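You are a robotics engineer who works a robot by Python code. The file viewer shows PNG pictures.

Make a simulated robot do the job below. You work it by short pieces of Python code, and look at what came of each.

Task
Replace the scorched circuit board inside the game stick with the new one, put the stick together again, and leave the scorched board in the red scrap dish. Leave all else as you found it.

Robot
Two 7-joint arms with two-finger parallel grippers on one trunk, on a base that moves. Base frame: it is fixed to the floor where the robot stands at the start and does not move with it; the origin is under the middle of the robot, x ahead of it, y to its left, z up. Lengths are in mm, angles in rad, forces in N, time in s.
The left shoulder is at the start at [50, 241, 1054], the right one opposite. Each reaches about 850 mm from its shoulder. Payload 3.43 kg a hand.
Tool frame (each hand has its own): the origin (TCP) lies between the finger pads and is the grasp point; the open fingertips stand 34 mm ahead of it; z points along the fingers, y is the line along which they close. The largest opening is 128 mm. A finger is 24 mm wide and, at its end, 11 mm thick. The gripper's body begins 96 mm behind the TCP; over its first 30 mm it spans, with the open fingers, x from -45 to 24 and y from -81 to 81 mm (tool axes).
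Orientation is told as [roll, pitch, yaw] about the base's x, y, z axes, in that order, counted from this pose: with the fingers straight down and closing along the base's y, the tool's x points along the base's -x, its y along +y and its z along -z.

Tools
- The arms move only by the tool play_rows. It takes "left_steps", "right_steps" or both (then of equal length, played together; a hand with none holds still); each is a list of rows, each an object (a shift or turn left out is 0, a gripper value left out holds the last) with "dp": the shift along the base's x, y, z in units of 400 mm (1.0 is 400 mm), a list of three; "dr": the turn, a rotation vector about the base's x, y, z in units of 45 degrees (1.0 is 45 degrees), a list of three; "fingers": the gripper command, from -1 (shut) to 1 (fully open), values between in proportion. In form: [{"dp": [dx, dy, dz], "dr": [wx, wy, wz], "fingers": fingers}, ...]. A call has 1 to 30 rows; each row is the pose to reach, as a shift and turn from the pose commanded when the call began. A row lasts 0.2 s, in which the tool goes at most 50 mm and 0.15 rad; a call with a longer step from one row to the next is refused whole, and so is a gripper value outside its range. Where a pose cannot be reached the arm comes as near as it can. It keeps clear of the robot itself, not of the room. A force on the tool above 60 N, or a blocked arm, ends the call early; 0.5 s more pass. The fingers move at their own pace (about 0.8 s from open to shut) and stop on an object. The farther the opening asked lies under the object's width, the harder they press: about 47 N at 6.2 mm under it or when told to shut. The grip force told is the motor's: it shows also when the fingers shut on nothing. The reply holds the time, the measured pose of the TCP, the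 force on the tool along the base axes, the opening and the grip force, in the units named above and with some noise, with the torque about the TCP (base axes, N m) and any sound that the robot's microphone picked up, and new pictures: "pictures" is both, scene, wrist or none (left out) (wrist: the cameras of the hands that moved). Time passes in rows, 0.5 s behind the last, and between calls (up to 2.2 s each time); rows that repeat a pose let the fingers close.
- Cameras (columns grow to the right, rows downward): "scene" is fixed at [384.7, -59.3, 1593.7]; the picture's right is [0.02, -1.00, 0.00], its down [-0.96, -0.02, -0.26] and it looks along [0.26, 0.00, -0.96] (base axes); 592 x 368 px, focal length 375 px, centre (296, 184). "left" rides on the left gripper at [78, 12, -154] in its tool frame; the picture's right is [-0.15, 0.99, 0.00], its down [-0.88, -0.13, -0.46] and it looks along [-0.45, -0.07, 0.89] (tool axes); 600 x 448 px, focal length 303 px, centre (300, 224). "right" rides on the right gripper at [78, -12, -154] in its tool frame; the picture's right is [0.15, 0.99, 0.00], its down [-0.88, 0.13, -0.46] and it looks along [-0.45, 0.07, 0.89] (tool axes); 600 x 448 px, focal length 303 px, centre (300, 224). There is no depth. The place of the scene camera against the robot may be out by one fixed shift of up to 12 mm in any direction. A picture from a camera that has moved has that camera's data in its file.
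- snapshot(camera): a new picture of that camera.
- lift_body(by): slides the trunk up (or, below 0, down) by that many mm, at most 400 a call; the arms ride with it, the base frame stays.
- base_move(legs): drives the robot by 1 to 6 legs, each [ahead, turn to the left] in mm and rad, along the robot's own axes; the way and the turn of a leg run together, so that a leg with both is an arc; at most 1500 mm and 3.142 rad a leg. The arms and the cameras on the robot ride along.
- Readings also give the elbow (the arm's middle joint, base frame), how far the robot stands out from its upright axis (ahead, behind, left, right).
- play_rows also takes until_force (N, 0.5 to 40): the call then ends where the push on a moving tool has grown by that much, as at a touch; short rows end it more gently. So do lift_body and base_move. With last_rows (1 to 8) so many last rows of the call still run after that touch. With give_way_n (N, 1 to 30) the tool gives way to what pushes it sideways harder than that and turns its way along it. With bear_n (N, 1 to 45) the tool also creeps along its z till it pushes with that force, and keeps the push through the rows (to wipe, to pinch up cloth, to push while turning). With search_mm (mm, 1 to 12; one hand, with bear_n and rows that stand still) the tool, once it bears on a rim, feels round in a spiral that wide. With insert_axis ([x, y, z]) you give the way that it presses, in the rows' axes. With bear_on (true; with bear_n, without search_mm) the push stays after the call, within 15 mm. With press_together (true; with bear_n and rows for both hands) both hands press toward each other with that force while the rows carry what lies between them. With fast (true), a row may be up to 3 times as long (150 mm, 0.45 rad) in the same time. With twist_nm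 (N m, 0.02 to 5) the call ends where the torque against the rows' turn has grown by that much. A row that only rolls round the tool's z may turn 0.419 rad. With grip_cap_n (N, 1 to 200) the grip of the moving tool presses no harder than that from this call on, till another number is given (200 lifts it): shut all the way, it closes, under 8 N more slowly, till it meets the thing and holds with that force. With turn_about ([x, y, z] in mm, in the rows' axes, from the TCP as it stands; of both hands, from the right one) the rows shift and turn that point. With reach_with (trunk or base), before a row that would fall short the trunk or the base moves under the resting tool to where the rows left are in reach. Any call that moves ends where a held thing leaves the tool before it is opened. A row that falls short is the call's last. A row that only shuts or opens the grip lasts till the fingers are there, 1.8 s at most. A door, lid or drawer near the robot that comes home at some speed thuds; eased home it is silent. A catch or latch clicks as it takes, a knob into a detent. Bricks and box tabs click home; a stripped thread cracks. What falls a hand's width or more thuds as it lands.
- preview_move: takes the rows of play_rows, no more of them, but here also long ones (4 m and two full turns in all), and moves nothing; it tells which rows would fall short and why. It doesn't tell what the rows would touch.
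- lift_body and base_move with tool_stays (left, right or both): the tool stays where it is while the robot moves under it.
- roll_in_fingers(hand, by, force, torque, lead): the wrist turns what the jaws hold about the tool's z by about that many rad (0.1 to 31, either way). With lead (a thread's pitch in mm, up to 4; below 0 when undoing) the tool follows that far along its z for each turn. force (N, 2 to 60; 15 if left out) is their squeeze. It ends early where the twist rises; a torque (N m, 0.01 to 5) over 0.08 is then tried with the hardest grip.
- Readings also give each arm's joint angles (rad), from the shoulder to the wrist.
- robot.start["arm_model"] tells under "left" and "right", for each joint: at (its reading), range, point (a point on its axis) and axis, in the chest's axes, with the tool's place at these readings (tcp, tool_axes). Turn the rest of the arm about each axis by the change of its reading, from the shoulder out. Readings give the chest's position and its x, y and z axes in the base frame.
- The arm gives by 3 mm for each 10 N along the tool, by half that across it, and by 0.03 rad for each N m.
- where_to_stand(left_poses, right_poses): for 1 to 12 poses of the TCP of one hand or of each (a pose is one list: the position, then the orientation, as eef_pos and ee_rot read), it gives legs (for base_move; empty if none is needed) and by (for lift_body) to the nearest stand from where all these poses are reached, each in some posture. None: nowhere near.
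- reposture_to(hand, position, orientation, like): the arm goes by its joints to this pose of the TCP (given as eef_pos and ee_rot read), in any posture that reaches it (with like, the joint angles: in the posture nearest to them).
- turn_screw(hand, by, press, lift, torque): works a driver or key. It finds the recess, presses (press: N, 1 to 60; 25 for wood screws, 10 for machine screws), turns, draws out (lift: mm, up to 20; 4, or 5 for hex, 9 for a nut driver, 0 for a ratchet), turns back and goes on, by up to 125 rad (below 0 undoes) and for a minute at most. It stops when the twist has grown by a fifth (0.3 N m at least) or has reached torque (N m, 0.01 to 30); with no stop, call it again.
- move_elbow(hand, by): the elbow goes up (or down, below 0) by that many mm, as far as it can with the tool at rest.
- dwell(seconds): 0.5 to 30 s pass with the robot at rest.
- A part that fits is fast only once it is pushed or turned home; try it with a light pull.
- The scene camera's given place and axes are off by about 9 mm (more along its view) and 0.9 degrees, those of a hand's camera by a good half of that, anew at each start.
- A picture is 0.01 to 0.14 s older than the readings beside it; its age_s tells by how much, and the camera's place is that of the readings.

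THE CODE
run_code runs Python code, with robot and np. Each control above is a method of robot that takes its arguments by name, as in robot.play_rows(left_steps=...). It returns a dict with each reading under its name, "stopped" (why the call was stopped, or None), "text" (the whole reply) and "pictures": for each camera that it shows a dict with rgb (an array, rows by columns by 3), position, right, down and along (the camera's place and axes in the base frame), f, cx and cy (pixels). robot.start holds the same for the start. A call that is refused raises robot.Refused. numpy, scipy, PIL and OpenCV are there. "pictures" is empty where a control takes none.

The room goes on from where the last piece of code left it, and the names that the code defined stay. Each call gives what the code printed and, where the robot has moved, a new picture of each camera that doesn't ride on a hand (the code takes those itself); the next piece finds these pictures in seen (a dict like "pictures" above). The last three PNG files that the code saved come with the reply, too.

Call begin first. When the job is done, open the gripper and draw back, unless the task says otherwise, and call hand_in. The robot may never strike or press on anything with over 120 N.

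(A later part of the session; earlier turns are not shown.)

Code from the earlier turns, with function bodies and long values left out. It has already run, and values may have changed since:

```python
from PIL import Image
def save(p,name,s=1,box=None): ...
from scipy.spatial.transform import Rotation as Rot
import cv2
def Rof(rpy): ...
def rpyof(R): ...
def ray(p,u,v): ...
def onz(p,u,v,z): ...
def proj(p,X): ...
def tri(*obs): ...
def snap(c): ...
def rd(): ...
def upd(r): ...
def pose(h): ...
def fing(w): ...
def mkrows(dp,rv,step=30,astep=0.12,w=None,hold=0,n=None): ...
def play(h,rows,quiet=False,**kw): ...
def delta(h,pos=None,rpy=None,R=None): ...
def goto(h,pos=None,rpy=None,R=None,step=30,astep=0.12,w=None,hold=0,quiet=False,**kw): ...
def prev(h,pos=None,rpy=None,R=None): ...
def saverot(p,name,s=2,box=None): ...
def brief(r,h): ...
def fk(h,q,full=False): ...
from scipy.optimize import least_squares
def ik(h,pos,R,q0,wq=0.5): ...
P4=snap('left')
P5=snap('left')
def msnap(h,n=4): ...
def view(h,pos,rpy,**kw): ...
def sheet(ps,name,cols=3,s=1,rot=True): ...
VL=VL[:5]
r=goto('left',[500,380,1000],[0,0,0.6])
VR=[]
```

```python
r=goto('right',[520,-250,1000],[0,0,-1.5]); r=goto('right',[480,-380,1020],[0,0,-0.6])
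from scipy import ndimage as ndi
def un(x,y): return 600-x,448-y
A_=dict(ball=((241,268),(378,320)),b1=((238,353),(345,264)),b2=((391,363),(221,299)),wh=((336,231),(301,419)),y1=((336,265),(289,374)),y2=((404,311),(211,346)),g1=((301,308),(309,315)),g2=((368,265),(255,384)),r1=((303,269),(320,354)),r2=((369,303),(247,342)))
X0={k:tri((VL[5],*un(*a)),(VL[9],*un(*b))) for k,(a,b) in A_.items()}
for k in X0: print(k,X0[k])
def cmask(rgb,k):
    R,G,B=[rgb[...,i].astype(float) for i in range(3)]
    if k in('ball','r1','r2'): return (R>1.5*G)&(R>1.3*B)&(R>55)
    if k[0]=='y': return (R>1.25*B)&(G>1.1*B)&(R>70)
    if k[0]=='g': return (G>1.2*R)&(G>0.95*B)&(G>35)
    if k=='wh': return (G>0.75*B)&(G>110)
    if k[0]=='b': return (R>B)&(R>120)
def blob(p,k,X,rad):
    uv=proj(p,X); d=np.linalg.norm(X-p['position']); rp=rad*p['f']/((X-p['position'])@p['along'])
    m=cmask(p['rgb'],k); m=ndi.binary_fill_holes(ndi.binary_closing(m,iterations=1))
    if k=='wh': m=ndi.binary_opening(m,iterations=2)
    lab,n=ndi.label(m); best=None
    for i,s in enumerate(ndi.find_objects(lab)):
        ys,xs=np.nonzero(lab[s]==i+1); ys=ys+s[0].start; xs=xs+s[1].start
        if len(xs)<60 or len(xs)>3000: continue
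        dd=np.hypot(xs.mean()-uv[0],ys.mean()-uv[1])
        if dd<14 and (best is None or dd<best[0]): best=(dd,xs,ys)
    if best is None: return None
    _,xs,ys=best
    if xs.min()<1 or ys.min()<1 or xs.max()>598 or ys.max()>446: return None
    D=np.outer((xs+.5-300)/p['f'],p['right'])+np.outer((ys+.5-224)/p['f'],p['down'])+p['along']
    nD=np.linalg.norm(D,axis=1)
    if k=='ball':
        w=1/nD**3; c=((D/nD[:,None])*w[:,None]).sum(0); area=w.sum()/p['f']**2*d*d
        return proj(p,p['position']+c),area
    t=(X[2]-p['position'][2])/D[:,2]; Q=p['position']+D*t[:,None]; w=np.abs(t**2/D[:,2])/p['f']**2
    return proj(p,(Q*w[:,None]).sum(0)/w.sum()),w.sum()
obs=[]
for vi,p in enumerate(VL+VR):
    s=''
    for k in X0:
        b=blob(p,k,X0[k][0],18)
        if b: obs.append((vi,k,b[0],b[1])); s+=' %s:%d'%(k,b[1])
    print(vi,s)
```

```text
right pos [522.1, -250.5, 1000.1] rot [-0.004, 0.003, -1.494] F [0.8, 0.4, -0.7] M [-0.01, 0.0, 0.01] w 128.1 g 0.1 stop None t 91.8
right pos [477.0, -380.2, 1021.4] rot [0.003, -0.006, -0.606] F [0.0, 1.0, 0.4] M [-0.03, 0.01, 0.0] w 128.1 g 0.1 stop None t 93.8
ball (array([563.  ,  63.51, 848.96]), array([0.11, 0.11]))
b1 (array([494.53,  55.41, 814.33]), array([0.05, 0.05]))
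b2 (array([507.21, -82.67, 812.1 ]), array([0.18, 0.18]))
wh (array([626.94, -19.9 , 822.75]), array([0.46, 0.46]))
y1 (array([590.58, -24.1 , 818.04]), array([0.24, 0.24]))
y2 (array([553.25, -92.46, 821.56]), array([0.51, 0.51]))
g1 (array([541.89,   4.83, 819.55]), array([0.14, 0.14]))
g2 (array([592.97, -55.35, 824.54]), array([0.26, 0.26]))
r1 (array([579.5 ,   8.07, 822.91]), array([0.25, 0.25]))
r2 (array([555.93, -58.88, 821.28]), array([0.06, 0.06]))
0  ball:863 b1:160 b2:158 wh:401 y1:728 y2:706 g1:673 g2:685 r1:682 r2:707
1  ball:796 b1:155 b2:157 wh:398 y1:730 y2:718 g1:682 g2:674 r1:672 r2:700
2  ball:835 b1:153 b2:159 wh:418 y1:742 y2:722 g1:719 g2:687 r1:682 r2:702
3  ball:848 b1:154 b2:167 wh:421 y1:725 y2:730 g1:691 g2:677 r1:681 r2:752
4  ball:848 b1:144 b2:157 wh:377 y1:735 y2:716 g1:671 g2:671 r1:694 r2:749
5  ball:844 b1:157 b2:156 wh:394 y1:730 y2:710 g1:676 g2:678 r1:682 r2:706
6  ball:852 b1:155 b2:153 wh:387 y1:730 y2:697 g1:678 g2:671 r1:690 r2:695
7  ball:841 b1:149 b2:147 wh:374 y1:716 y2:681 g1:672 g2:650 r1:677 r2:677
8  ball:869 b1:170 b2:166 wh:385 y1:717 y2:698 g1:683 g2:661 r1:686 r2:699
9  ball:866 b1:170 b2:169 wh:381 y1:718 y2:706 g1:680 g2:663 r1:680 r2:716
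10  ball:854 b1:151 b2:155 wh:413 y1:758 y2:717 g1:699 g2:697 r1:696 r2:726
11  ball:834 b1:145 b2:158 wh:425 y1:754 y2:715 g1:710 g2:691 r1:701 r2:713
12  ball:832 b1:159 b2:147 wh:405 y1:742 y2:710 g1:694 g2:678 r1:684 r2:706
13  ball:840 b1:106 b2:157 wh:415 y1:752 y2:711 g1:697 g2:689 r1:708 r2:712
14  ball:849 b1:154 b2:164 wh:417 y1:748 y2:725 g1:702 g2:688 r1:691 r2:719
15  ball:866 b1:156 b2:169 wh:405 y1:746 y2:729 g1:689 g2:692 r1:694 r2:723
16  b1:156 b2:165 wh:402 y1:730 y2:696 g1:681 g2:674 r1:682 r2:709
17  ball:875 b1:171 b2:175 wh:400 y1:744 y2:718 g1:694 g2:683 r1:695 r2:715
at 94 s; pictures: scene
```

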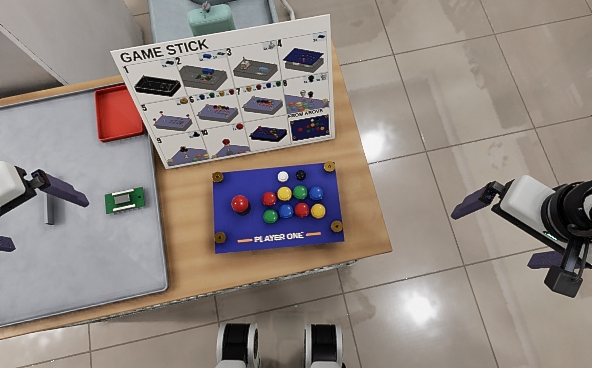

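```python
VV=VL+VR
obs=[o for o in obs if not((o[0]==13 and o[1]=='b1') or (o[0]==1 and o[1]=='ball'))]
keys=list(X0)
def camM(p): return np.array([p['right'],p['down'],p['along']]).T
# nominal mounts
NOM={}
for h,vs in (('left',VL),('right',VR)):
    t=np.array([p['tR'].T@(p['position']-p['tp']) for p in vs]); Rm=Rot.from_matrix([p['tR'].T@camM(p) for p in vs])
    print(h,t.mean(0),t.std(0),Rm.mean().as_matrix().T.round(4).tolist(),(Rm*Rm.mean().inv()).as_rotvec().std(0)*1000)
    NOM[h]=(t.mean(0),Rm.mean().as_matrix())
def corr(p,c,src='cam'):
    q=dict(p)
    if src=='cam': M=camM(p);o=p['position']
    else: M=p['tR']@NOM[p['h']][1]; o=p['tp']+p['tR']@NOM[p['h']][0]
    q['position']=o+M@c[:3]; M2=M@Rot.from_rotvec(c[3:6]/1000).as_matrix()
    q['right'],q['down'],q['along']=M2.T
    if len(c)>6: q['f']=p['f']+c[6]
    return q
def BA(src,nf=6):
    def f(x):
        c={'left':x[:nf],'right':x[nf:2*nf]};X=x[2*nf:].reshape(-1,3)
        ps=[corr(p,c[p['h']],src) for p in VV]
        return np.concatenate([proj(ps[vi],X[keys.index(k)])-uv for vi,k,uv,_ in obs]+[x[:2*nf]*0.02])
    x0=np.r_[np.zeros(2*nf),np.concatenate([X0[k][0] for k in keys])]
    s=least_squares(f,x0,loss='soft_l1',f_scale=0.5)
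    J=s.jac;sd=np.sqrt(np.diag(np.linalg.inv(J.T@J)))*np.std(s.fun)
    print(src,'rms',np.std(s.fun[:-2*nf]),'\n',s.x[:nf],sd[:nf],'\n',s.x[nf:2*nf],sd[nf:2*nf]);return s
s1=BA('cam');s2=BA('tool');s3=BA('cam',7)
for k,X in zip(keys,s1.x[12:].reshape(-1,3)): print(k,X)
res=s1.fun[:-12].reshape(-1,2)
for vi in range(len(VV)):
    rr=np.array([r for r,o in zip(res,obs) if o[0]==vi]);print(vi,rr.mean(0),rr.std(0))
```

```text
left [  77.88   11.87 -153.75] [1.22 0.98 0.71] [[-0.1458, 0.9893, 0.0003], [-0.8808, -0.1297, -0.4554], [-0.4505, -0.0667, 0.8903]] [1.14 1.14 1.45]
right [  77.55  -11.66 -155.06] [1.   0.73 0.72] [[0.1466, 0.9892, -0.0001], [-0.8808, 0.1305, -0.4552], [-0.4503, 0.0668, 0.8904]] [0.76 1.49 1.37]
cam rms 0.5190311902402963 
 [ -3.76   3.46 -10.72   8.2   19.76 -23.51] [1.29 1.15 0.96 3.53 3.81 2.19] 
 [ 1.01  0.72 -6.78 10.18 17.8  -7.05] [1.4  1.31 0.99 3.87 4.13 2.5 ]
tool rms 0.476143380014224 
 [ 1.54  1.79 -8.26  7.17 -2.35 -5.79] [1.17 1.25 0.91 3.75 3.47 2.06] 
 [ 5.35  0.94 -4.86 14.75 -1.28 11.2 ] [1.22 1.32 0.88 3.8  3.65 2.38]
cam rms 0.5175424974796563 
 [ -3.72   2.89  -7.24   6.56  19.97 -23.78  -3.61] [1.27 1.22 2.82 3.78 3.77 2.2  2.78] 
 [ 1.02  0.34 -4.9   9.19 17.92 -7.21 -1.86] [1.39 1.42 3.1  4.26 4.12 2.52 3.24]
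ball [562.26  68.01 841.8 ]
b1 [489.56  58.54 800.94]
b2 [508.18 -89.88 801.38]
wh [634.47 -18.55 808.32]
y1 [594.55 -23.77 808.25]
y2 [557.72 -98.89 807.77]
g1 [542.86   4.91 807.91]
g2 [598.85 -58.47 808.19]
r1 [582.33   9.76 808.21]
r2 [559.26 -63.6  808.51]
0 [0.4 0. ] [0.12 0.15]
1 [-0.26 -0.47] [0.11 0.1 ]
2 [-0.5   0.11] [0.2  0.16]
3 [-0.14  0.02] [0.25 0.15]
4 [1.06 0.29] [0.33 0.36]
5 [0.54 0.09] [0.15 0.12]
6 [-0.73  1.18] [0.14 0.13]
7 [-0.06  0.05] [0.15 0.17]
8 [-0.56 -0.6 ] [0.14 0.13]
9 [ 0.56 -0.2 ] [0.09 0.09]
10 [ 0.15 -0.24] [0.27 0.18]
11 [0.58 0.02] [0.17 0.21]
12 [ 0.08 -0.01] [0.09 0.13]
13 [0.06 0.91] [0.08 0.15]
14 [-0.77 -0.7 ] [0.1  0.07]
15 [-0.98 -0.09] [0.15 0.1 ]
16 [-0.06  0.14] [0.16 0.12]
17 [0.36 0.18] [0.1 0.1]
at 94 s; pictures: none, as the robot has not moved
```

```python
VL2=[];VR2=[]
for pos,rpy in [([560,-200,960],[0,0,1.3]),([560,-110,930],[0.45,0,1.0]),([480,-170,950],[0,-0.2,0.3]),([500,-20,930],[0,-0.55,0.1]),([560,60,940],[-0.4,0,-0.8]),([610,-40,930],[0,0.3,0.1])]:
    if rpy[2]>1.05: rpy[2]=0.7
    VR2.append(view('right',pos,rpy))
r=goto('right',[480,-380,1020],[0,0,-0.6])
for pos,rpy in [([560,200,980],[0,0,-0.3]),([560,90,940],[-0.45,0,0.3]),([480,110,950],[0,-0.2,0.0]),([500,0,930],[0,-0.55,0.1]),([560,-70,950],[0,0,1.2]),([600,10,930],[0,0.3,0.1])]:
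    VL2.append(view('left',pos,rpy))
r=goto('left',[500,380,1000],[0,0,0.6])
sheet(VL2+VR2,'a',4,0.75)
```

```text
right pos [561.2, -199.5, 958.5] rot [-0.007, 0.007, 0.704] F [0.6, 0.1, 0.2] M [0.01, -0.03, 0.0] w 128.1 g 0.1 stop None t 96.6
right pos [558.7, -144.2, 941.6] rot [0.274, 0.016, 0.878] F [-0.5, -0.2, 0.7] M [-0.01, -0.04, 0.04] w 128.1 g 0.0 stop None t 98.5
   >> right hand out of reach, approached as far as the arm can: row 4 (row 4: joint 6, 7 at its end (1 is at the shoulder); short by 17.0 mm and 0.105 rad)
right pos [480.8, -169.9, 950.9] rot [0.004, -0.201, 0.301] F [0.6, -0.9, -0.7] M [0.04, 0.02, 0.0] w 128.1 g 0.0 stop None t 100.7
right pos [500.6, -19.5, 930.4] rot [-0.003, -0.549, 0.104] F [0.5, -0.1, -0.3] M [0.0, 0.01, -0.01] w 128.1 g 0.1 stop None t 103.0
right pos [551.8, 48.9, 937.8] rot [-0.329, -0.051, -0.677] F [-0.3, 0.2, 0.2] M [0.02, 0.02, 0.02] w 128.1 g 0.0 stop None t 105.8
   >> right hand out of reach, approached as far as the arm can: row 10 (row 10: the arm would meet the robot's body; short by 4.0 mm and 0.052 rad)
right pos [610.2, -40.2, 930.6] rot [-0.002, 0.301, 0.102] F [-0.4, -0.2, -0.1] M [0.0, -0.03, 0.01] w 128.1 g 0.1 stop None t 108.3
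right pos [481.7, -379.5, 1019.5] rot [0.0, 0.0, -0.601] F [-0.2, -0.3, 0.3] M [0.02, 0.0, 0.02] w 128.1 g 0.1 stop None t 112.0
left pos [559.8, 198.0, 978.9] rot [-0.006, 0.001, -0.298] F [-0.1, 0.5, -0.2] M [0.01, 0.0, -0.02] w 127.9 g 0.1 stop None t 114.3
left pos [560.3, 91.2, 941.7] rot [-0.452, -0.003, 0.299] F [0.0, -1.2, 0.5] M [0.01, -0.01, -0.01] w 127.9 g 0.0 stop None t 116.7
left pos [480.9, 109.0, 948.8] rot [0.0, -0.205, 0.004] F [0.1, -0.2, 0.4] M [-0.01, -0.02, -0.01] w 127.9 g 0.1 stop None t 118.8
left pos [501.3, 0.3, 930.2] rot [0.004, -0.55, 0.099] F [0.4, -1.0, 0.5] M [-0.01, 0.0, 0.02] w 127.9 g 0.1 stop None t 120.6
left pos [559.5, -71.2, 949.5] rot [0.002, 0.006, 1.204] F [-1.2, -0.3, -0.5] M [0.02, 0.01, 0.05] w 127.9 g 0.0 stop None t 123.7
left pos [599.7, 11.6, 929.7] rot [-0.002, 0.304, 0.097] F [0.2, -0.2, 0.4] M [-0.03, 0.01, -0.01] w 127.9 g 0.1 stop None t 126.5
left pos [499.7, 379.8, 1000.0] rot [-0.002, -0.007, 0.599] F [0.2, 0.2, -0.4] M [-0.01, 0.01, 0.0] w 127.9 g 0.2 stop None t 130.1
at 130 s; pictures: scene, a.png
```

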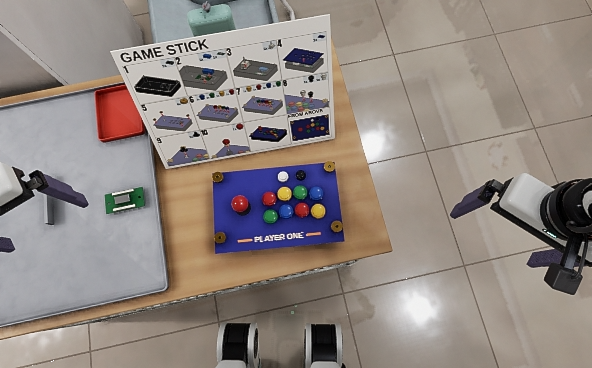

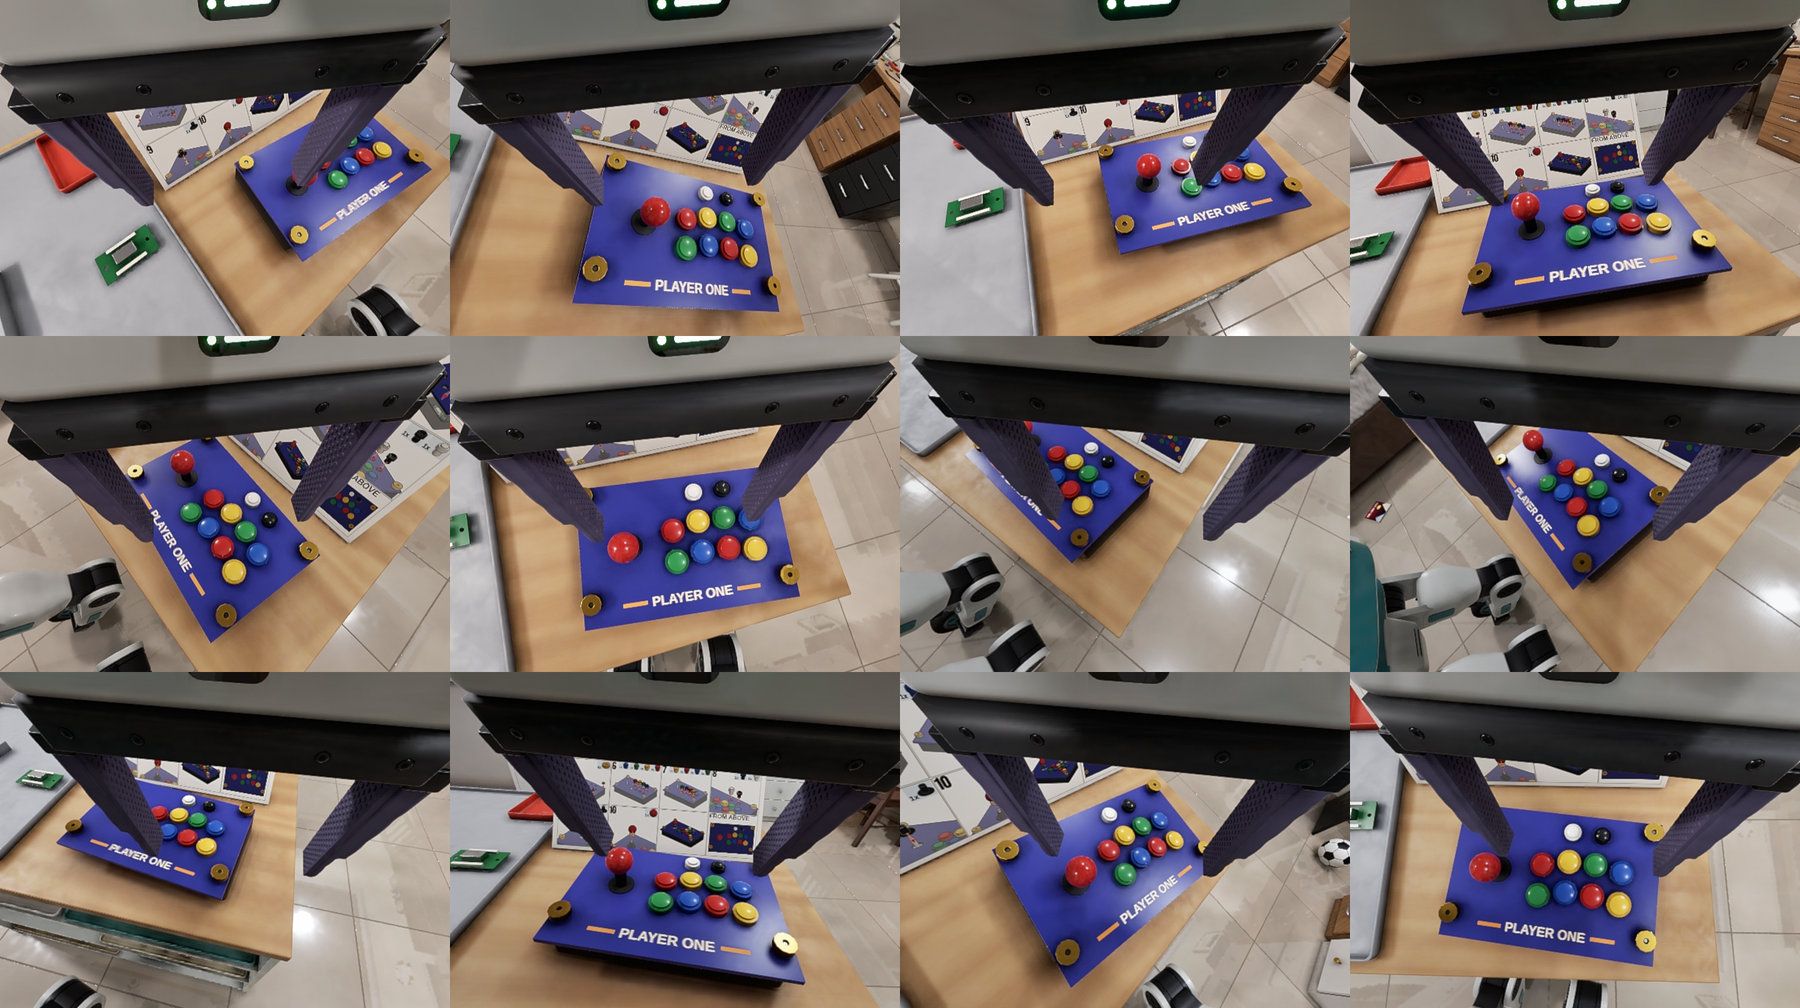

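```python
VV=VL+VR+VL2+VR2
Xf=dict(zip(keys,s2.x[12:].reshape(-1,3)))
cc={'left':s2.x[:6],'right':s2.x[6:12]}
obs=[]
for vi,p in enumerate(VV):
    q=corr(p,cc[p['h']],'tool');s=''
    for k in keys:
        b=blob(q,k,Xf[k],18)
        if b:
            lo={'ball':870,'b1':155,'b2':155,'wh':390}.get(k,690)
            if b[1]>lo and b[1]<lo*1.45: obs.append((vi,k,b[0],b[1])); 
            s+=' %s:%d'%(k,b[1])
    print(vi,s)
```

```text
0  ball:975 b1:185 b2:182 wh:468 y1:827 y2:827 g1:774 g2:812 r1:798 r2:821
1  ball:897 b1:180 b2:181 wh:468 y1:831 y2:844 g1:787 g2:804 r1:793 r2:817
2  ball:932 b1:178 b2:183 wh:488 y1:840 y2:848 g1:827 g2:817 r1:800 r2:817
3  ball:948 b1:179 b2:190 wh:490 y1:819 y2:850 g1:794 g2:799 r1:797 r2:870
4  ball:963 b1:169 b2:180 wh:444 y1:838 y2:837 g1:777 g2:797 r1:820 r2:871
5  ball:952 b1:183 b2:180 wh:465 y1:834 y2:839 g1:783 g2:812 r1:806 r2:827
6  ball:955 b1:179 b2:176 wh:454 y1:830 y2:819 g1:779 g2:798 r1:808 r2:809
7  ball:962 b1:174 b2:170 wh:449 y1:827 y2:810 g1:782 g2:788 r1:808 r2:799
8  ball:983 b1:196 b2:190 wh:455 y1:818 y2:814 g1:785 g2:786 r1:807 r2:811
9  ball:983 b1:196 b2:193 wh:450 y1:818 y2:823 g1:782 g2:787 r1:800 r2:830
10  ball:936 b1:173 b2:174 wh:469 y1:841 y2:819 g1:789 g2:804 r1:797 r2:824
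11  ball:910 b1:166 b2:176 wh:480 y1:827 y2:811 g1:796 g2:796 r1:802 r2:805
12  ball:903 b1:181 b2:167 wh:459 y1:818 y2:817 g1:778 g2:786 r1:779 r2:804
13  ball:913 b1:119 b2:177 wh:470 y1:829 y2:815 g1:778 g2:796 r1:804 r2:807
14  ball:932 b1:177 b2:183 wh:475 y1:828 y2:823 g1:792 g2:793 r1:795 r2:813
15  ball:954 b1:179 b2:187 wh:462 y1:826 y2:821 g1:776 g2:795 r1:798 r2:813
16  ball:652 b1:179 b2:184 wh:468 y1:819 y2:794 g1:773 g2:789 r1:795 r2:807
17  ball:966 b1:191 b2:193 wh:459 y1:824 y2:811 g1:773 g2:789 r1:793 r2:803
18  ball:109 b1:185 b2:194 y2:931 g1:875 g2:199 r1:143 r2:958
19  ball:942 b1:173 b2:177 wh:539 y1:912 y2:899 g1:853 g2:819 r1:873 r2:861
20  ball:930 b1:183 b2:194 y1:136 y2:930 g1:785 r1:643 r2:923
21  ball:883 b1:180 b2:195 y1:872 y2:907 g1:844 g2:829 r1:797 r2:843
22  ball:912 b1:187 b2:173 wh:444 y1:830 y2:827 g1:785 g2:794 r1:813 r2:809
23  ball:966 b1:179 b2:184 wh:463 y1:827 y2:833 g1:777 g2:797 r1:797 r2:842
24  ball:173 b2:125 wh:461 y1:898 y2:849 g2:792 r1:824 r2:816
25  ball:875 b1:196 b2:184 wh:463 y1:869 y2:849 g1:764 g2:788 r1:838 r2:825
26  b1:188 b2:191 wh:474 y1:844 y2:891 g2:821 r1:730 r2:863
27  ball:867 b1:172 b2:179 y1:841 y2:807 g1:814 g2:799 r1:800 r2:819
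28  ball:940 b1:172 b2:183 wh:518 y1:846 y2:840 g1:816 g2:810 r1:838 r2:840
29  ball:933 b1:165 b2:177 wh:453 y1:823 y2:814 g1:781 g2:778 r1:796 r2:804
at 130 s; pictures: none, as the robot has not moved
```

```python
bad={(1,'ball'),(13,'b1'),(20,'g1'),(20,'r1'),(26,'r1'),(24,'r2'),(21,'r1'),(27,'r1'),(25,'g1')}
obs=[o for o in obs if (o[0],o[1]) not in bad and not(o[1]=='ball' and o[3]<880 and o[0]<25)]
N0={'left':(np.array([78.,12,-154]),NOM['left'][1]),'right':(np.array([78.,-12,-154]),NOM['right'][1])}
def toolfromcam(p):
    t,Rm=N0[p['h']]; R=camM(p)@Rm.T; return p['position']-R@t,R
def toolavg(p):
    a,Ra=toolfromcam(p); return (a+p['tp'])/2,Rot.from_matrix([Ra,p['tR']]).mean().as_matrix()
def camfrom(p,tp,tR,c):
    t,Rm=N0[p['h']];q=dict(p)
    q['position']=tp+tR@(t+c[:3]); M=tR@Rot.from_rotvec(c[3:6]/1000).as_matrix()@Rm
    q['right'],q['down'],q['along']=M.T; return q
TA=[toolavg(p) for p in VV]; nV=len(VV);nK=len(keys)
ov=np.array([o[0] for o in obs]);ok=np.array([keys.index(o[1]) for o in obs]);ouv=np.array([o[2] for o in obs])
def fBA(x):
    c={'left':x[:6],'right':x[6:12]};X=x[12:12+3*nK].reshape(-1,3);E=x[12+3*nK:].reshape(-1,6)
    out=np.zeros((len(obs),2))
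    for vi,p in enumerate(VV):
        q=camfrom(p,TA[vi][0]+E[vi,:3],Rot.from_rotvec(E[vi,3:]/1000).as_matrix()@TA[vi][1],c[p['h']])
        m=ov==vi; out[m]=proj(q,X[ok[m]])-ouv[m]
    return np.r_[out.ravel()/0.2,(E/np.array([.5,.5,.5,1.5,1.5,1.5])).ravel(),x[:12]/np.array([4,4,4,8,8,8]*2)]
x0=np.r_[np.zeros(12),np.concatenate([Xf[k] for k in keys]),np.zeros(6*nV)]
sB=least_squares(fBA,x0,loss='soft_l1',f_scale=2)
sd=np.sqrt(np.diag(np.linalg.inv(sB.jac.T@sB.jac)))
CAL={'left':sB.x[:6],'right':sB.x[6:12]};print(CAL,sd[:12],np.std(sB.fun[:2*len(obs)])*.2)
Xf=dict(zip(keys,sB.x[12:12+3*nK].reshape(-1,3)))
for i,k in enumerate(keys): print(k,Xf[k],sd[12+3*i:15+3*i])
E=sB.x[12+3*nK:].reshape(-1,6);print(E.std(0))
VC=[camfrom(p,TA[vi][0]+E[vi,:3],Rot.from_rotvec(E[vi,3:]/1000).as_matrix()@TA[vi][1],CAL[p['h']]) for vi,p in enumerate(VV)]
T=np.array([TA[vi][0]+E[vi,:3] for vi in range(nV)])
print('cam err',(np.array([toolfromcam(p)[0] for p in VV])-T).std(0),'tool err',(np.array([p['tp'] for p in VV])-T).std(0))
```

```text
{'left': array([  2.78,  -0.08,  -5.71,  -0.66,   5.23, -10.22]), 'right': array([ 2.48,  3.25, -2.63, -7.24, 13.3 ,  4.9 ])} [0.44 0.42 0.79 1.16 1.26 1.53 0.45 0.48 0.79 1.32 1.28 1.53] 0.18880585703667613
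ball [564.17  67.51 837.58] [0.19 0.2  0.57]
b1 [491.46  59.42 796.44] [0.21 0.21 0.56]
b2 [507.25 -89.17 796.44] [0.19 0.2  0.56]
wh [635.02 -20.32 803.2 ] [0.21 0.19 0.59]
y1 [594.85 -24.76 803.53] [0.16 0.15 0.58]
y2 [556.71 -99.15 802.73] [0.18 0.2  0.57]
g1 [543.74   4.92 803.02] [0.15 0.14 0.57]
g2 [598.51 -59.57 803.53] [0.17 0.17 0.58]
r1 [583.33   8.9  803.29] [0.16 0.16 0.59]
r2 [558.82 -63.91 803.72] [0.16 0.16 0.57]
[0.41 0.27 0.32 0.46 0.55 0.59]
cam err [0.72 0.49 0.66] tool err [0.59 0.52 0.52]
at 130 s; pictures: none, as the robot has not moved
```

```python
from PIL import ImageDraw
def cal(p):
    tp,tR=toolavg(p) if 'tp' in p else toolfromcam(p)
    q=camfrom(p,tp,tR,CAL[p['h']]); q['T']=tp;q['TR']=tR; return q
def ortho(p,c,half,s=8,yaw=0.):
    # picture up = +x, left = +y ; c=(x,y,z)
    hx,hy=(half,half) if np.isscalar(half) else half
    nx,ny=int(2*hx*s),int(2*hy*s)
    a=hx-(np.arange(nx)+.5)/s; b=hy-(np.arange(ny)+.5)/s
    A,B=np.meshgrid(a,b,indexing='ij');cs,sn=np.cos(yaw),np.sin(yaw)
    X=np.stack([c[0]+A*cs-B*sn,c[1]+A*sn+B*cs,np.full_like(A,c[2])],-1)
    uv=proj(p,X).astype(np.float32)-.5
    return cv2.remap(np.asarray(p['rgb']).astype(np.float32),uv[...,0],uv[...,1],cv2.INTER_CUBIC).clip(0,255)
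def oimg(p,c,half,s=8,yaw=0.,grid=10,circ=(),label='',gain=1):
    im=Image.fromarray((255*(ortho(p,c,half,s,yaw)/255)**(1/gain)).astype(np.uint8));d=ImageDraw.Draw(im);W,H=im.size
    if grid:
        for i in range(-40,41):
            for j in range(-40,41):
                x,y=W/2+i*grid*s,H/2+j*grid*s
                if 0<=x<W and 0<=y<H:
                    L=6 if i==0 and j==0 else 2
                    d.line([x-L,y,x+L,y],fill=(0,255,255));d.line([x,y-L,x,y+L],fill=(0,255,255))
    for rr in circ: d.ellipse([W/2-rr*s,H/2-rr*s,W/2+rr*s,H/2+rr*s],outline=(0,255,0))
    d.text((3,3),label,fill=(255,255,255));return im
def tile(ims,name,cols):
    W=max(i.width for i in ims);H=max(i.height for i in ims);rows=(len(ims)+cols-1)//cols
    S=Image.new('RGB',(W*cols,H*rows))
    for i,im in enumerate(ims): S.paste(im,((i%cols)*W,(i//cols)*H))
    S.save(name+'.png')
NUT={}
NUT['FL']=tri((VC[5],*un(184,338)),(VC[9],*un(391,256)),(VC[7],*un(261,199)))
NUT['FR']=tri((VC[5],*un(448,353)),(VC[9],*un(171,319)),(VC[12],*un(342,406)))
NUT['RL']=tri((VC[5],*un(211,214)),(VC[9],*un(450,384)),(VC[7],*un(380,208)))
NUT['RR']=tri((VC[0],*un(453,303)),(VC[6],*un(448,381)),(VC[17],*un(154,371)))
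print(NUT)
ims=[]
for k in NUT:
    X=NUT[k][0]
    for vi in (0,3,6,9,10,14,16,17): ims.append(oimg(VC[vi],X,18,6,circ=(12.5,3),grid=0,label='%s %d'%(k,vi)))
tile(ims,'a',8)
```

```text
{'FL': (array([495.34, 110.55, 810.29]), array([0.81, 0.95, 0.47])), 'FR': (array([ 522.69, -139.07,  808.56]), array([0.52, 0.64, 0.29])), 'RL': (array([630.89, 125.68, 809.83]), array([0.16, 0.44, 0.35])), 'RR': (array([ 657.49, -124.4 ,  809.96]), array([0.41, 0.91, 0.67]))}
at 130 s; pictures: a.png
```

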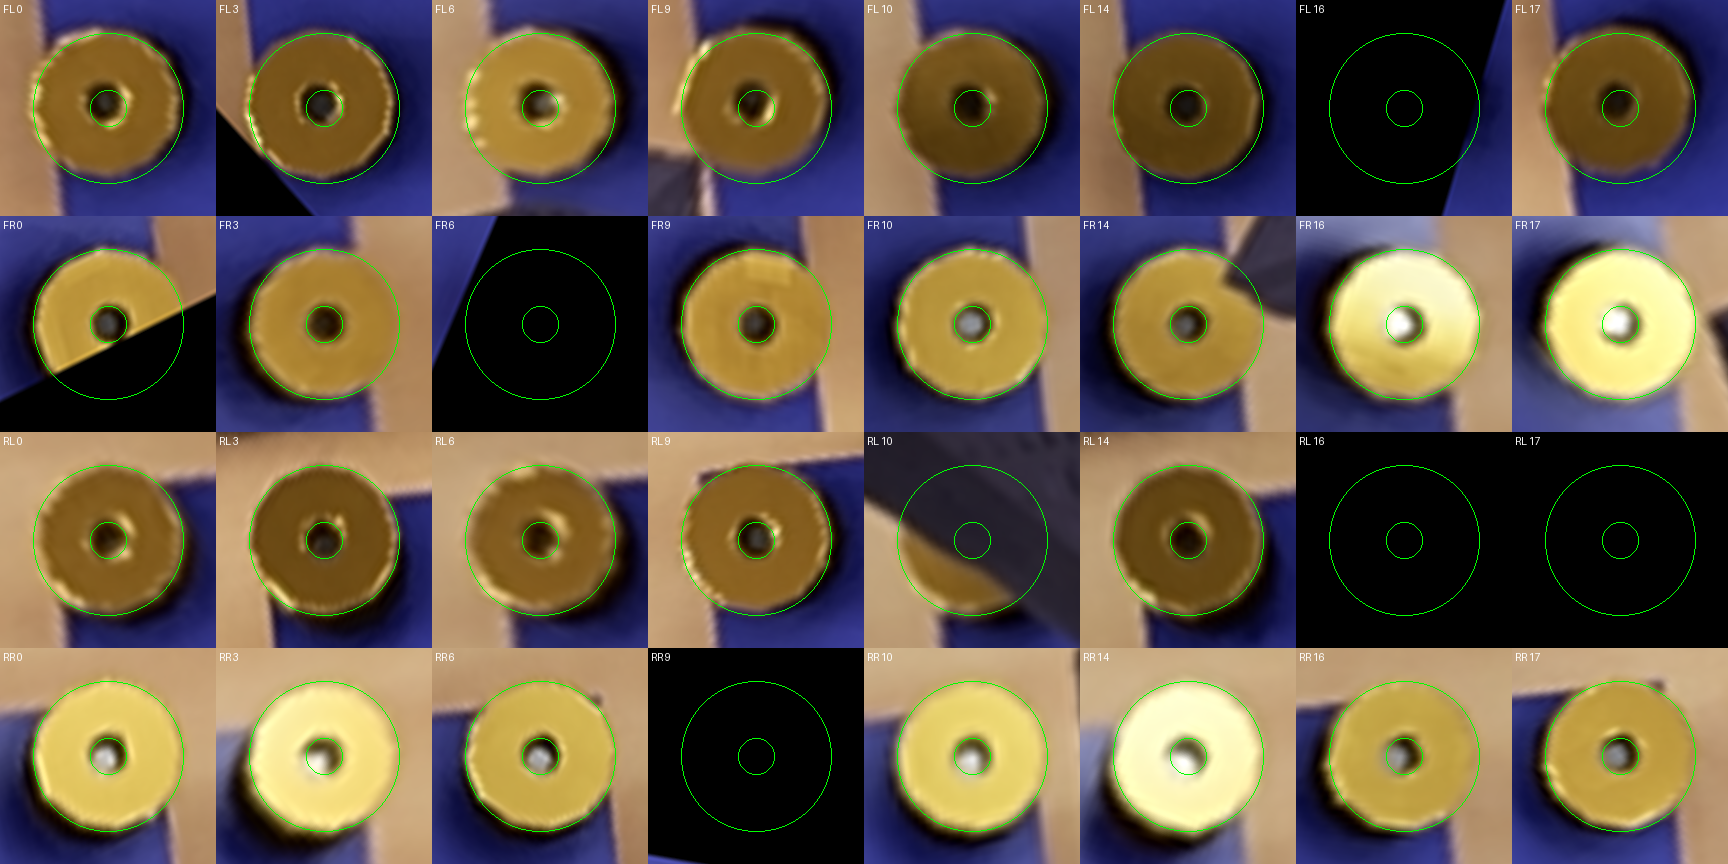

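```python
NUTS={'FL':np.array([496.0,110.9]),'FR':np.array([522.7,-139.0]),'RL':np.array([630.7,125.5]),'RR':np.array([657.4,-124.4])}
YAW=0.1066;C0=np.mean(list(NUTS.values()),0);print(C0)
ex=np.array([np.cos(YAW),np.sin(YAW),0]);ey=np.array([-np.sin(YAW),np.cos(YAW),0]);ez=np.array([0,0,1.])
def W(a,b,z): return np.r_[C0,0]+a*ex+b*ey+z*ez
def Lc(X): X=np.asarray(X,float); d=np.r_[X[:2]-C0,0]; return np.array([d@ex,d@ey]+([X[2]] if len(X)>2 else []))
print('ball',Lc(Xf['ball']),{k:Lc(Xf[k]) for k in keys})
oimg(VC[5],W(-10,0,796.4),(115,160),4.5,YAW).save('a.png')
saverot(VC[21],'b',4,(60,0,480,240))
r=goto('right',[520,-260,950],[0,-0.2,0.2])
p=view('right',[440,-190,850],[0,-0.9,0.35]);PF=cal(p);saverot(p,'c',2.5)
```

```text
[576.7   -6.75]
ball [ -4.55  75.17 837.58] {'ball': array([ -4.55,  75.17, 837.58]), 'b1': array([-77.72,  74.87, 796.44]), 'b2': array([-77.83, -74.57, 796.44]), 'wh': array([ 56.55, -19.69, 803.2 ]), 'y1': array([ 16.13, -19.84, 803.53]), 'y2': array([-29.71, -89.75, 802.73]), 'g1': array([-31.54,  15.12, 803.02]), 'g2': array([ 16.07, -54.84, 803.53]), 'r1': array([  8.26,  14.86, 803.29]), 'r2': array([-23.86, -54.94, 803.72])}
right pos [518.3, -259.7, 950.1] rot [-0.002, -0.198, 0.204] F [-0.1, -0.7, 0.0] M [0.0, -0.02, -0.01] w 128.1 g 0.1 stop None t 131.9
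right pos [482.8, -225.3, 901.6] rot [0.024, -0.546, 0.265] F [0.8, 0.3, 0.5] M [0.02, 0.0, 0.01] w 128.1 g 0.1 stop None t 133.1
   >> right hand out of reach, approached as far as the arm can: row 4 (row 4: joint 4 at its end (1 is at the shoulder); short by 26.0 mm and 0.122 rad)
at 134 s; pictures: scene, a.png, b.png, c.png
```

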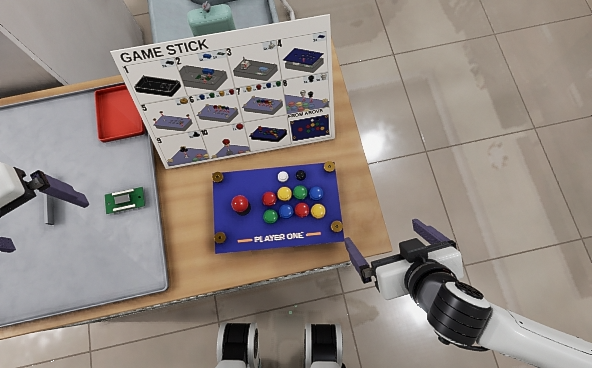

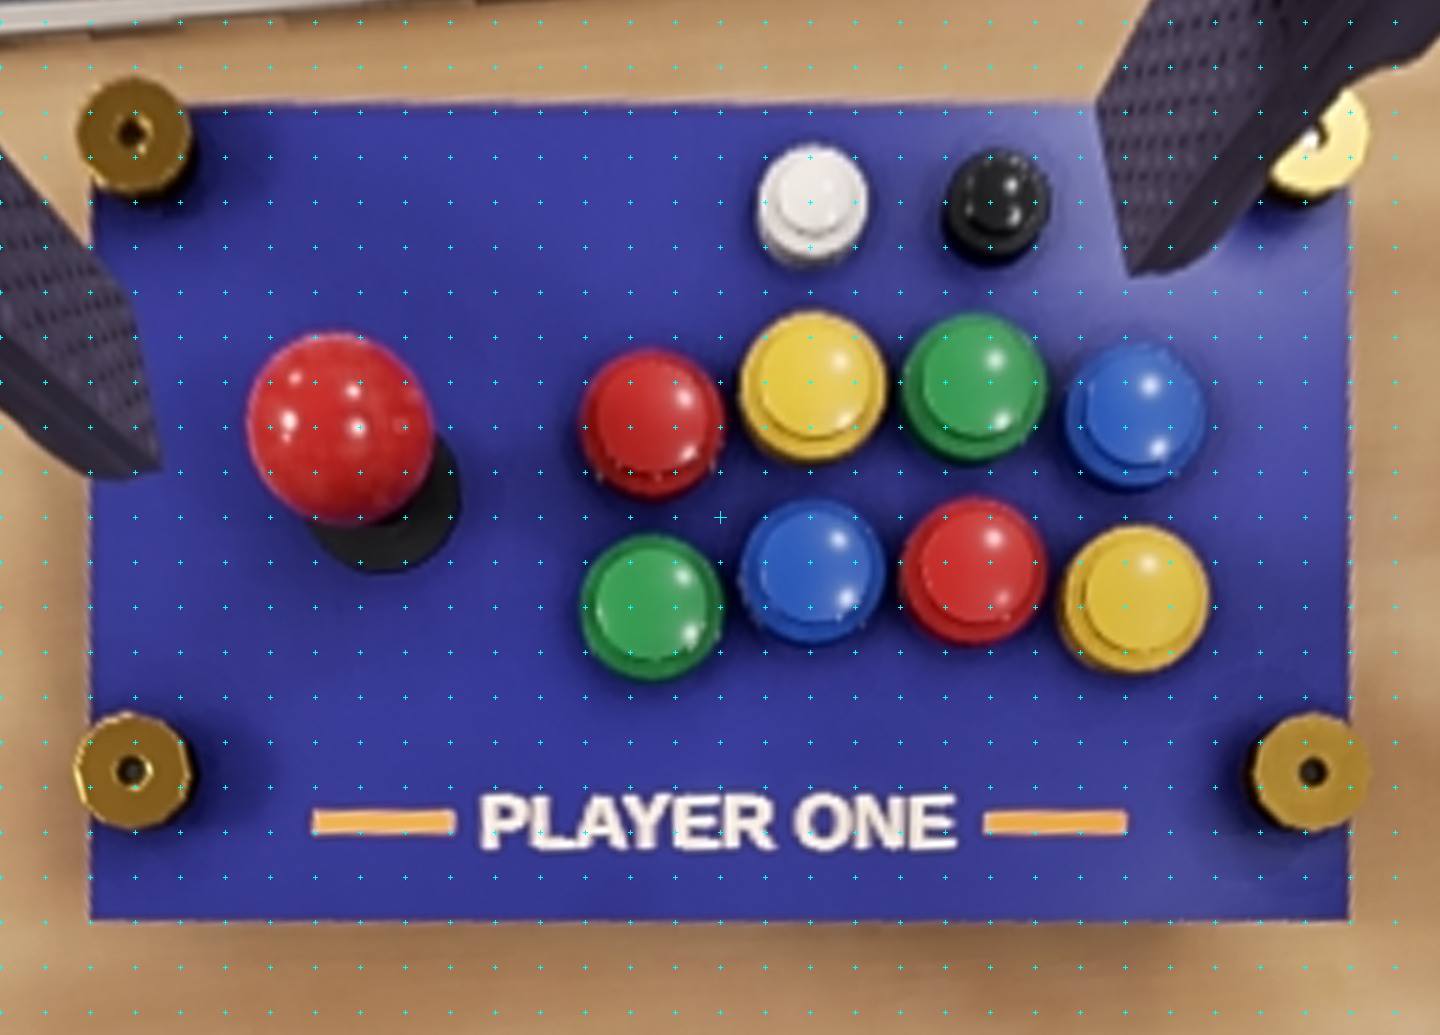

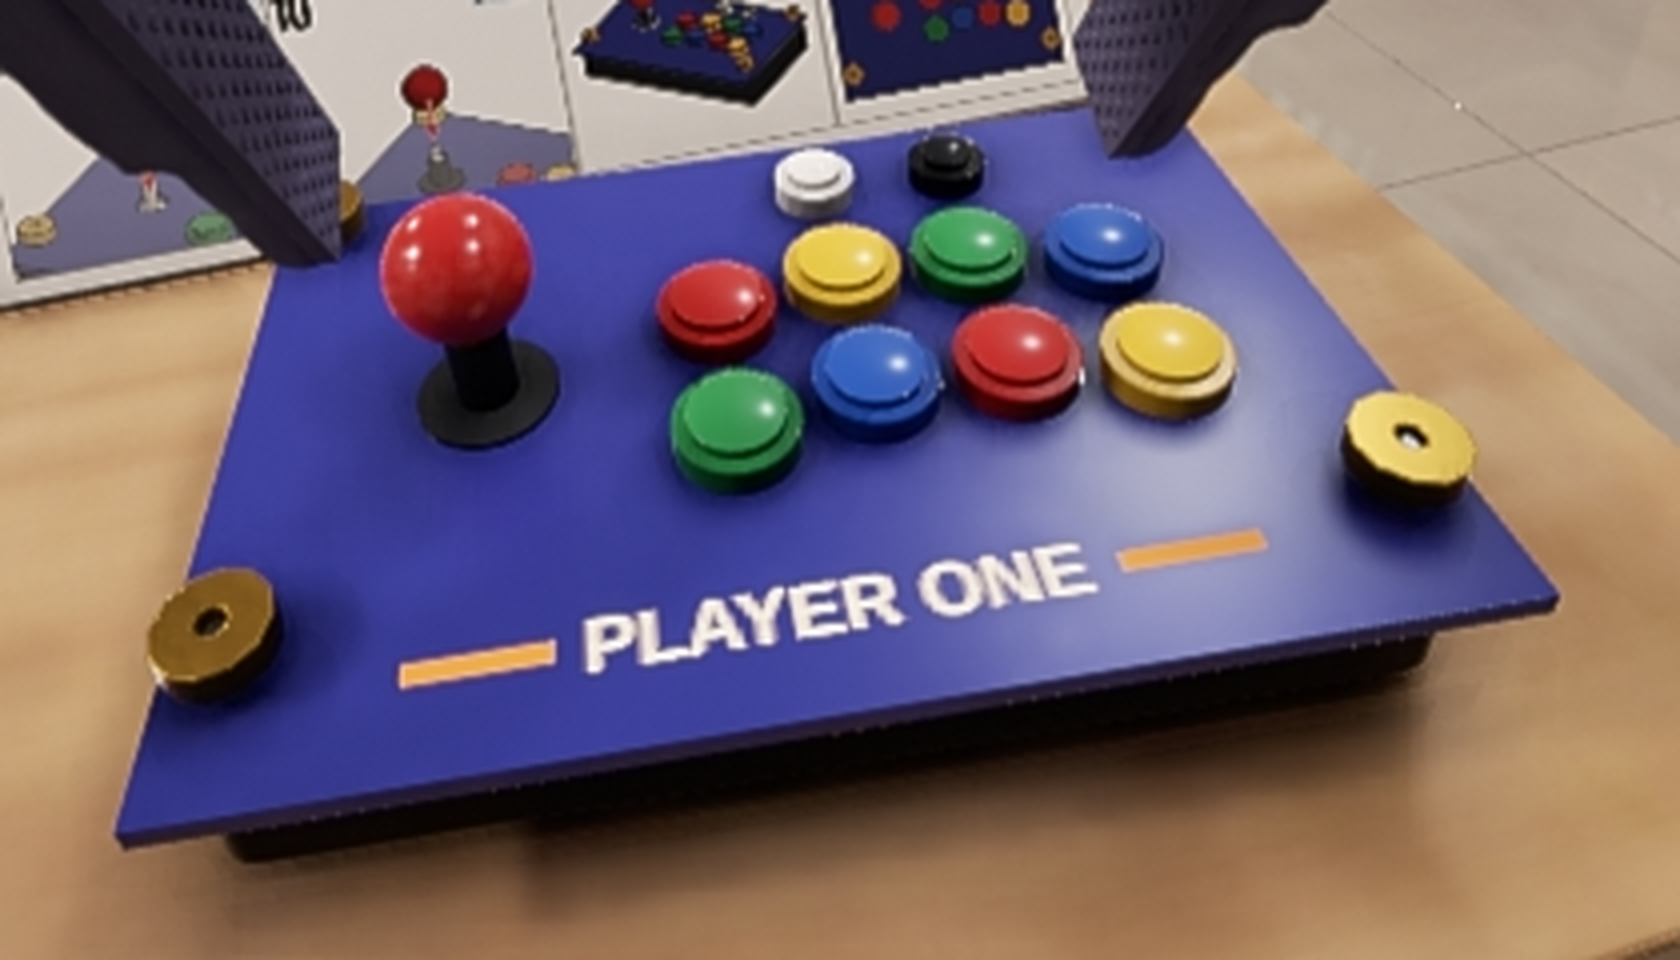

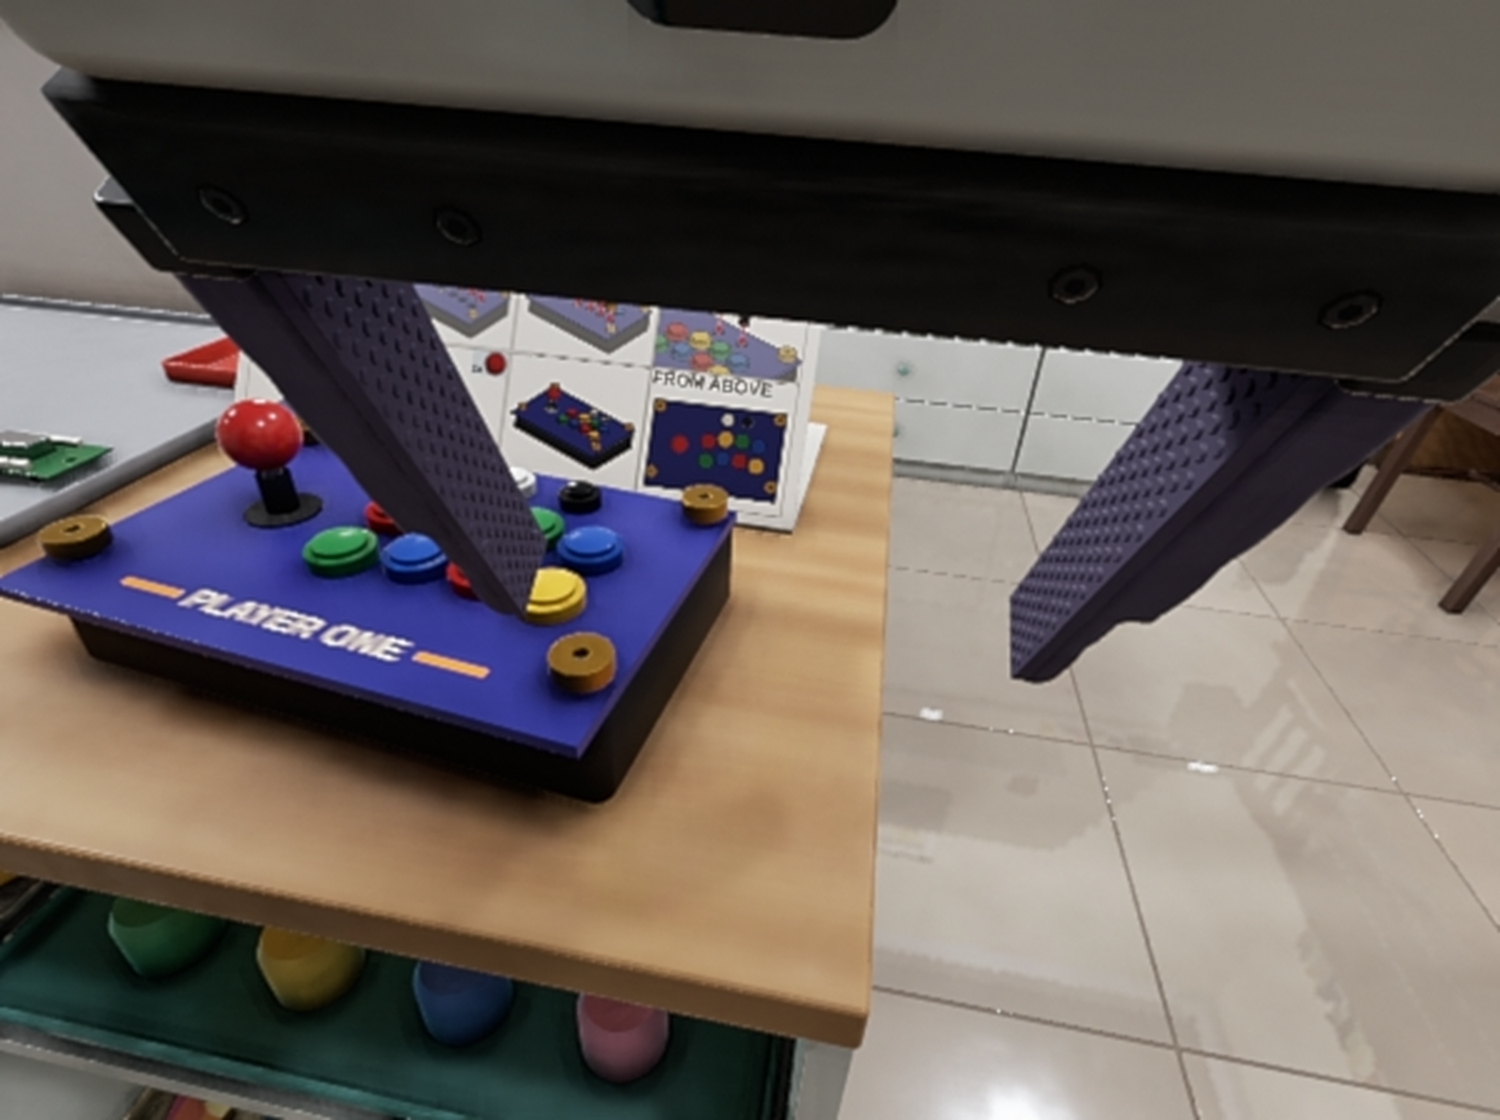

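```python
r=goto('right',[500,-330,1000],[0,0,-0.3])
def un2(x,y,s=2.5): return 600-x/s,448-y/s
tc=tri((PF,*un2(868,1012)),(VC[5],*un(549,425)),(VC[9],*un(88,313)));print('table corner',tc)
ZT=tc[0][2]
print('case front bottom',Lc(onz(PF,*un2(300,720),ZT)),Lc(onz(PF,*un2(560,793),ZT)),Lc(onz(PF,*un2(110,663),ZT)),'side',Lc(onz(PF,*un2(680,680),ZT)))
print('panel corner',Lc(onz(PF,*un2(580,745),796.4)))
# vertical ortho through a plane
def vortho(p,c,u,hw,z0,z1,s=8,grid=10):
    a=(np.arange(int(2*hw*s))+.5)/s-hw; z=z1-(np.arange(int((z1-z0)*s))+.5)/s
    A,Z=np.meshgrid(a,z); X=np.stack([c[0]+A*u[0],c[1]+A*u[1],Z],-1)
    uv=proj(p,X).astype(np.float32)-.5
    im=Image.fromarray(cv2.remap(np.asarray(p['rgb']).astype(np.float32),uv[...,0],uv[...,1],cv2.INTER_CUBIC).clip(0,255).astype(np.uint8));d=ImageDraw.Draw(im)
    for zz in range(int(np.ceil(z0/grid)*grid),int(z1),grid):
        y=(z1-zz)*s;d.text((2,y-5),str(zz),fill=(0,255,255))
        for aa in range(-20,21):
            x=im.width/2+aa*grid*s; d.line([x-3,y,x+3,y],fill=(0,255,255));d.line([x,y-3,x,y+3],fill=(0,255,255))
    return im
def side(p,c,hw,z0,z1,s=8,grid=10):
    d=np.r_[c[:2]-p['position'][:2]];d/=np.linalg.norm(d);return vortho(p,c,[d[1],-d[0]],hw,z0,z1,s,grid)
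tile([side(PF,Xf['ball'],30,780,865),side(PF,NUTS['FR'],30,745,830),vortho(PF,W(-99.5,-100,0),-ey,30,745,830)],'a',3)
P4['h']='left';P5['h']='left';P4c=cal(P4);P5c=cal(P5)
h1=tri((P4c,*un2(826,786)),(P5c,*un2(1045,775)),(VC[18],*un(144,356)));h2=tri((P4c,*un2(937,755)),(P5c,*un2(1159,757)));print(h1,h2)
print('dish',tri((P4c,*un2(700,446)),(P5c,*un2(901,433))),tri((P4c,*un2(745,573)),(P5c,*un2(950,560))))
print('rail',tri((P4c,*un2(600,879)),(P5c,*un2(824,836))),tri((P4c,*un2(285,966)),(P5c,*un2(532,882))))
oimg(P4c,[600,450,755],(280,260),2,0,grid=50).save('b.png')
```

```text
right pos [497.6, -330.9, 998.5] rot [0.001, 0.004, -0.297] F [-0.2, -0.4, -0.4] M [0.0, 0.0, 0.0] w 128.1 g 0.1 stop None t 135.4
table corner (array([ 479.46, -271.65,  737.89]), array([0.83, 1.22, 0.4 ]))
case front bottom [-78.38  14.39 737.89] [ -76.98 -115.89  737.89] [-77.6  127.51 737.89] side [   5.43 -137.18  737.89]
panel corner [ -98.82 -141.23  796.4 ]
(array([583.18, 389.9 , 749.96]), array([1.19, 0.22, 1.02])) (array([598.66, 320.16, 753.41]), array([0.37, 0.37]))
dish (array([880.65, 466.41, 757.16]), array([0.9, 0.9])) (array([751.28, 433.57, 747.66]), array([0.75, 0.75]))
rail (array([534.73, 523.44, 754.98]), array([0.46, 0.46])) (array([496.15, 685.09, 760.94]), array([1.51, 1.51]))
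at 135 s; pictures: scene, a.png, b.png
```

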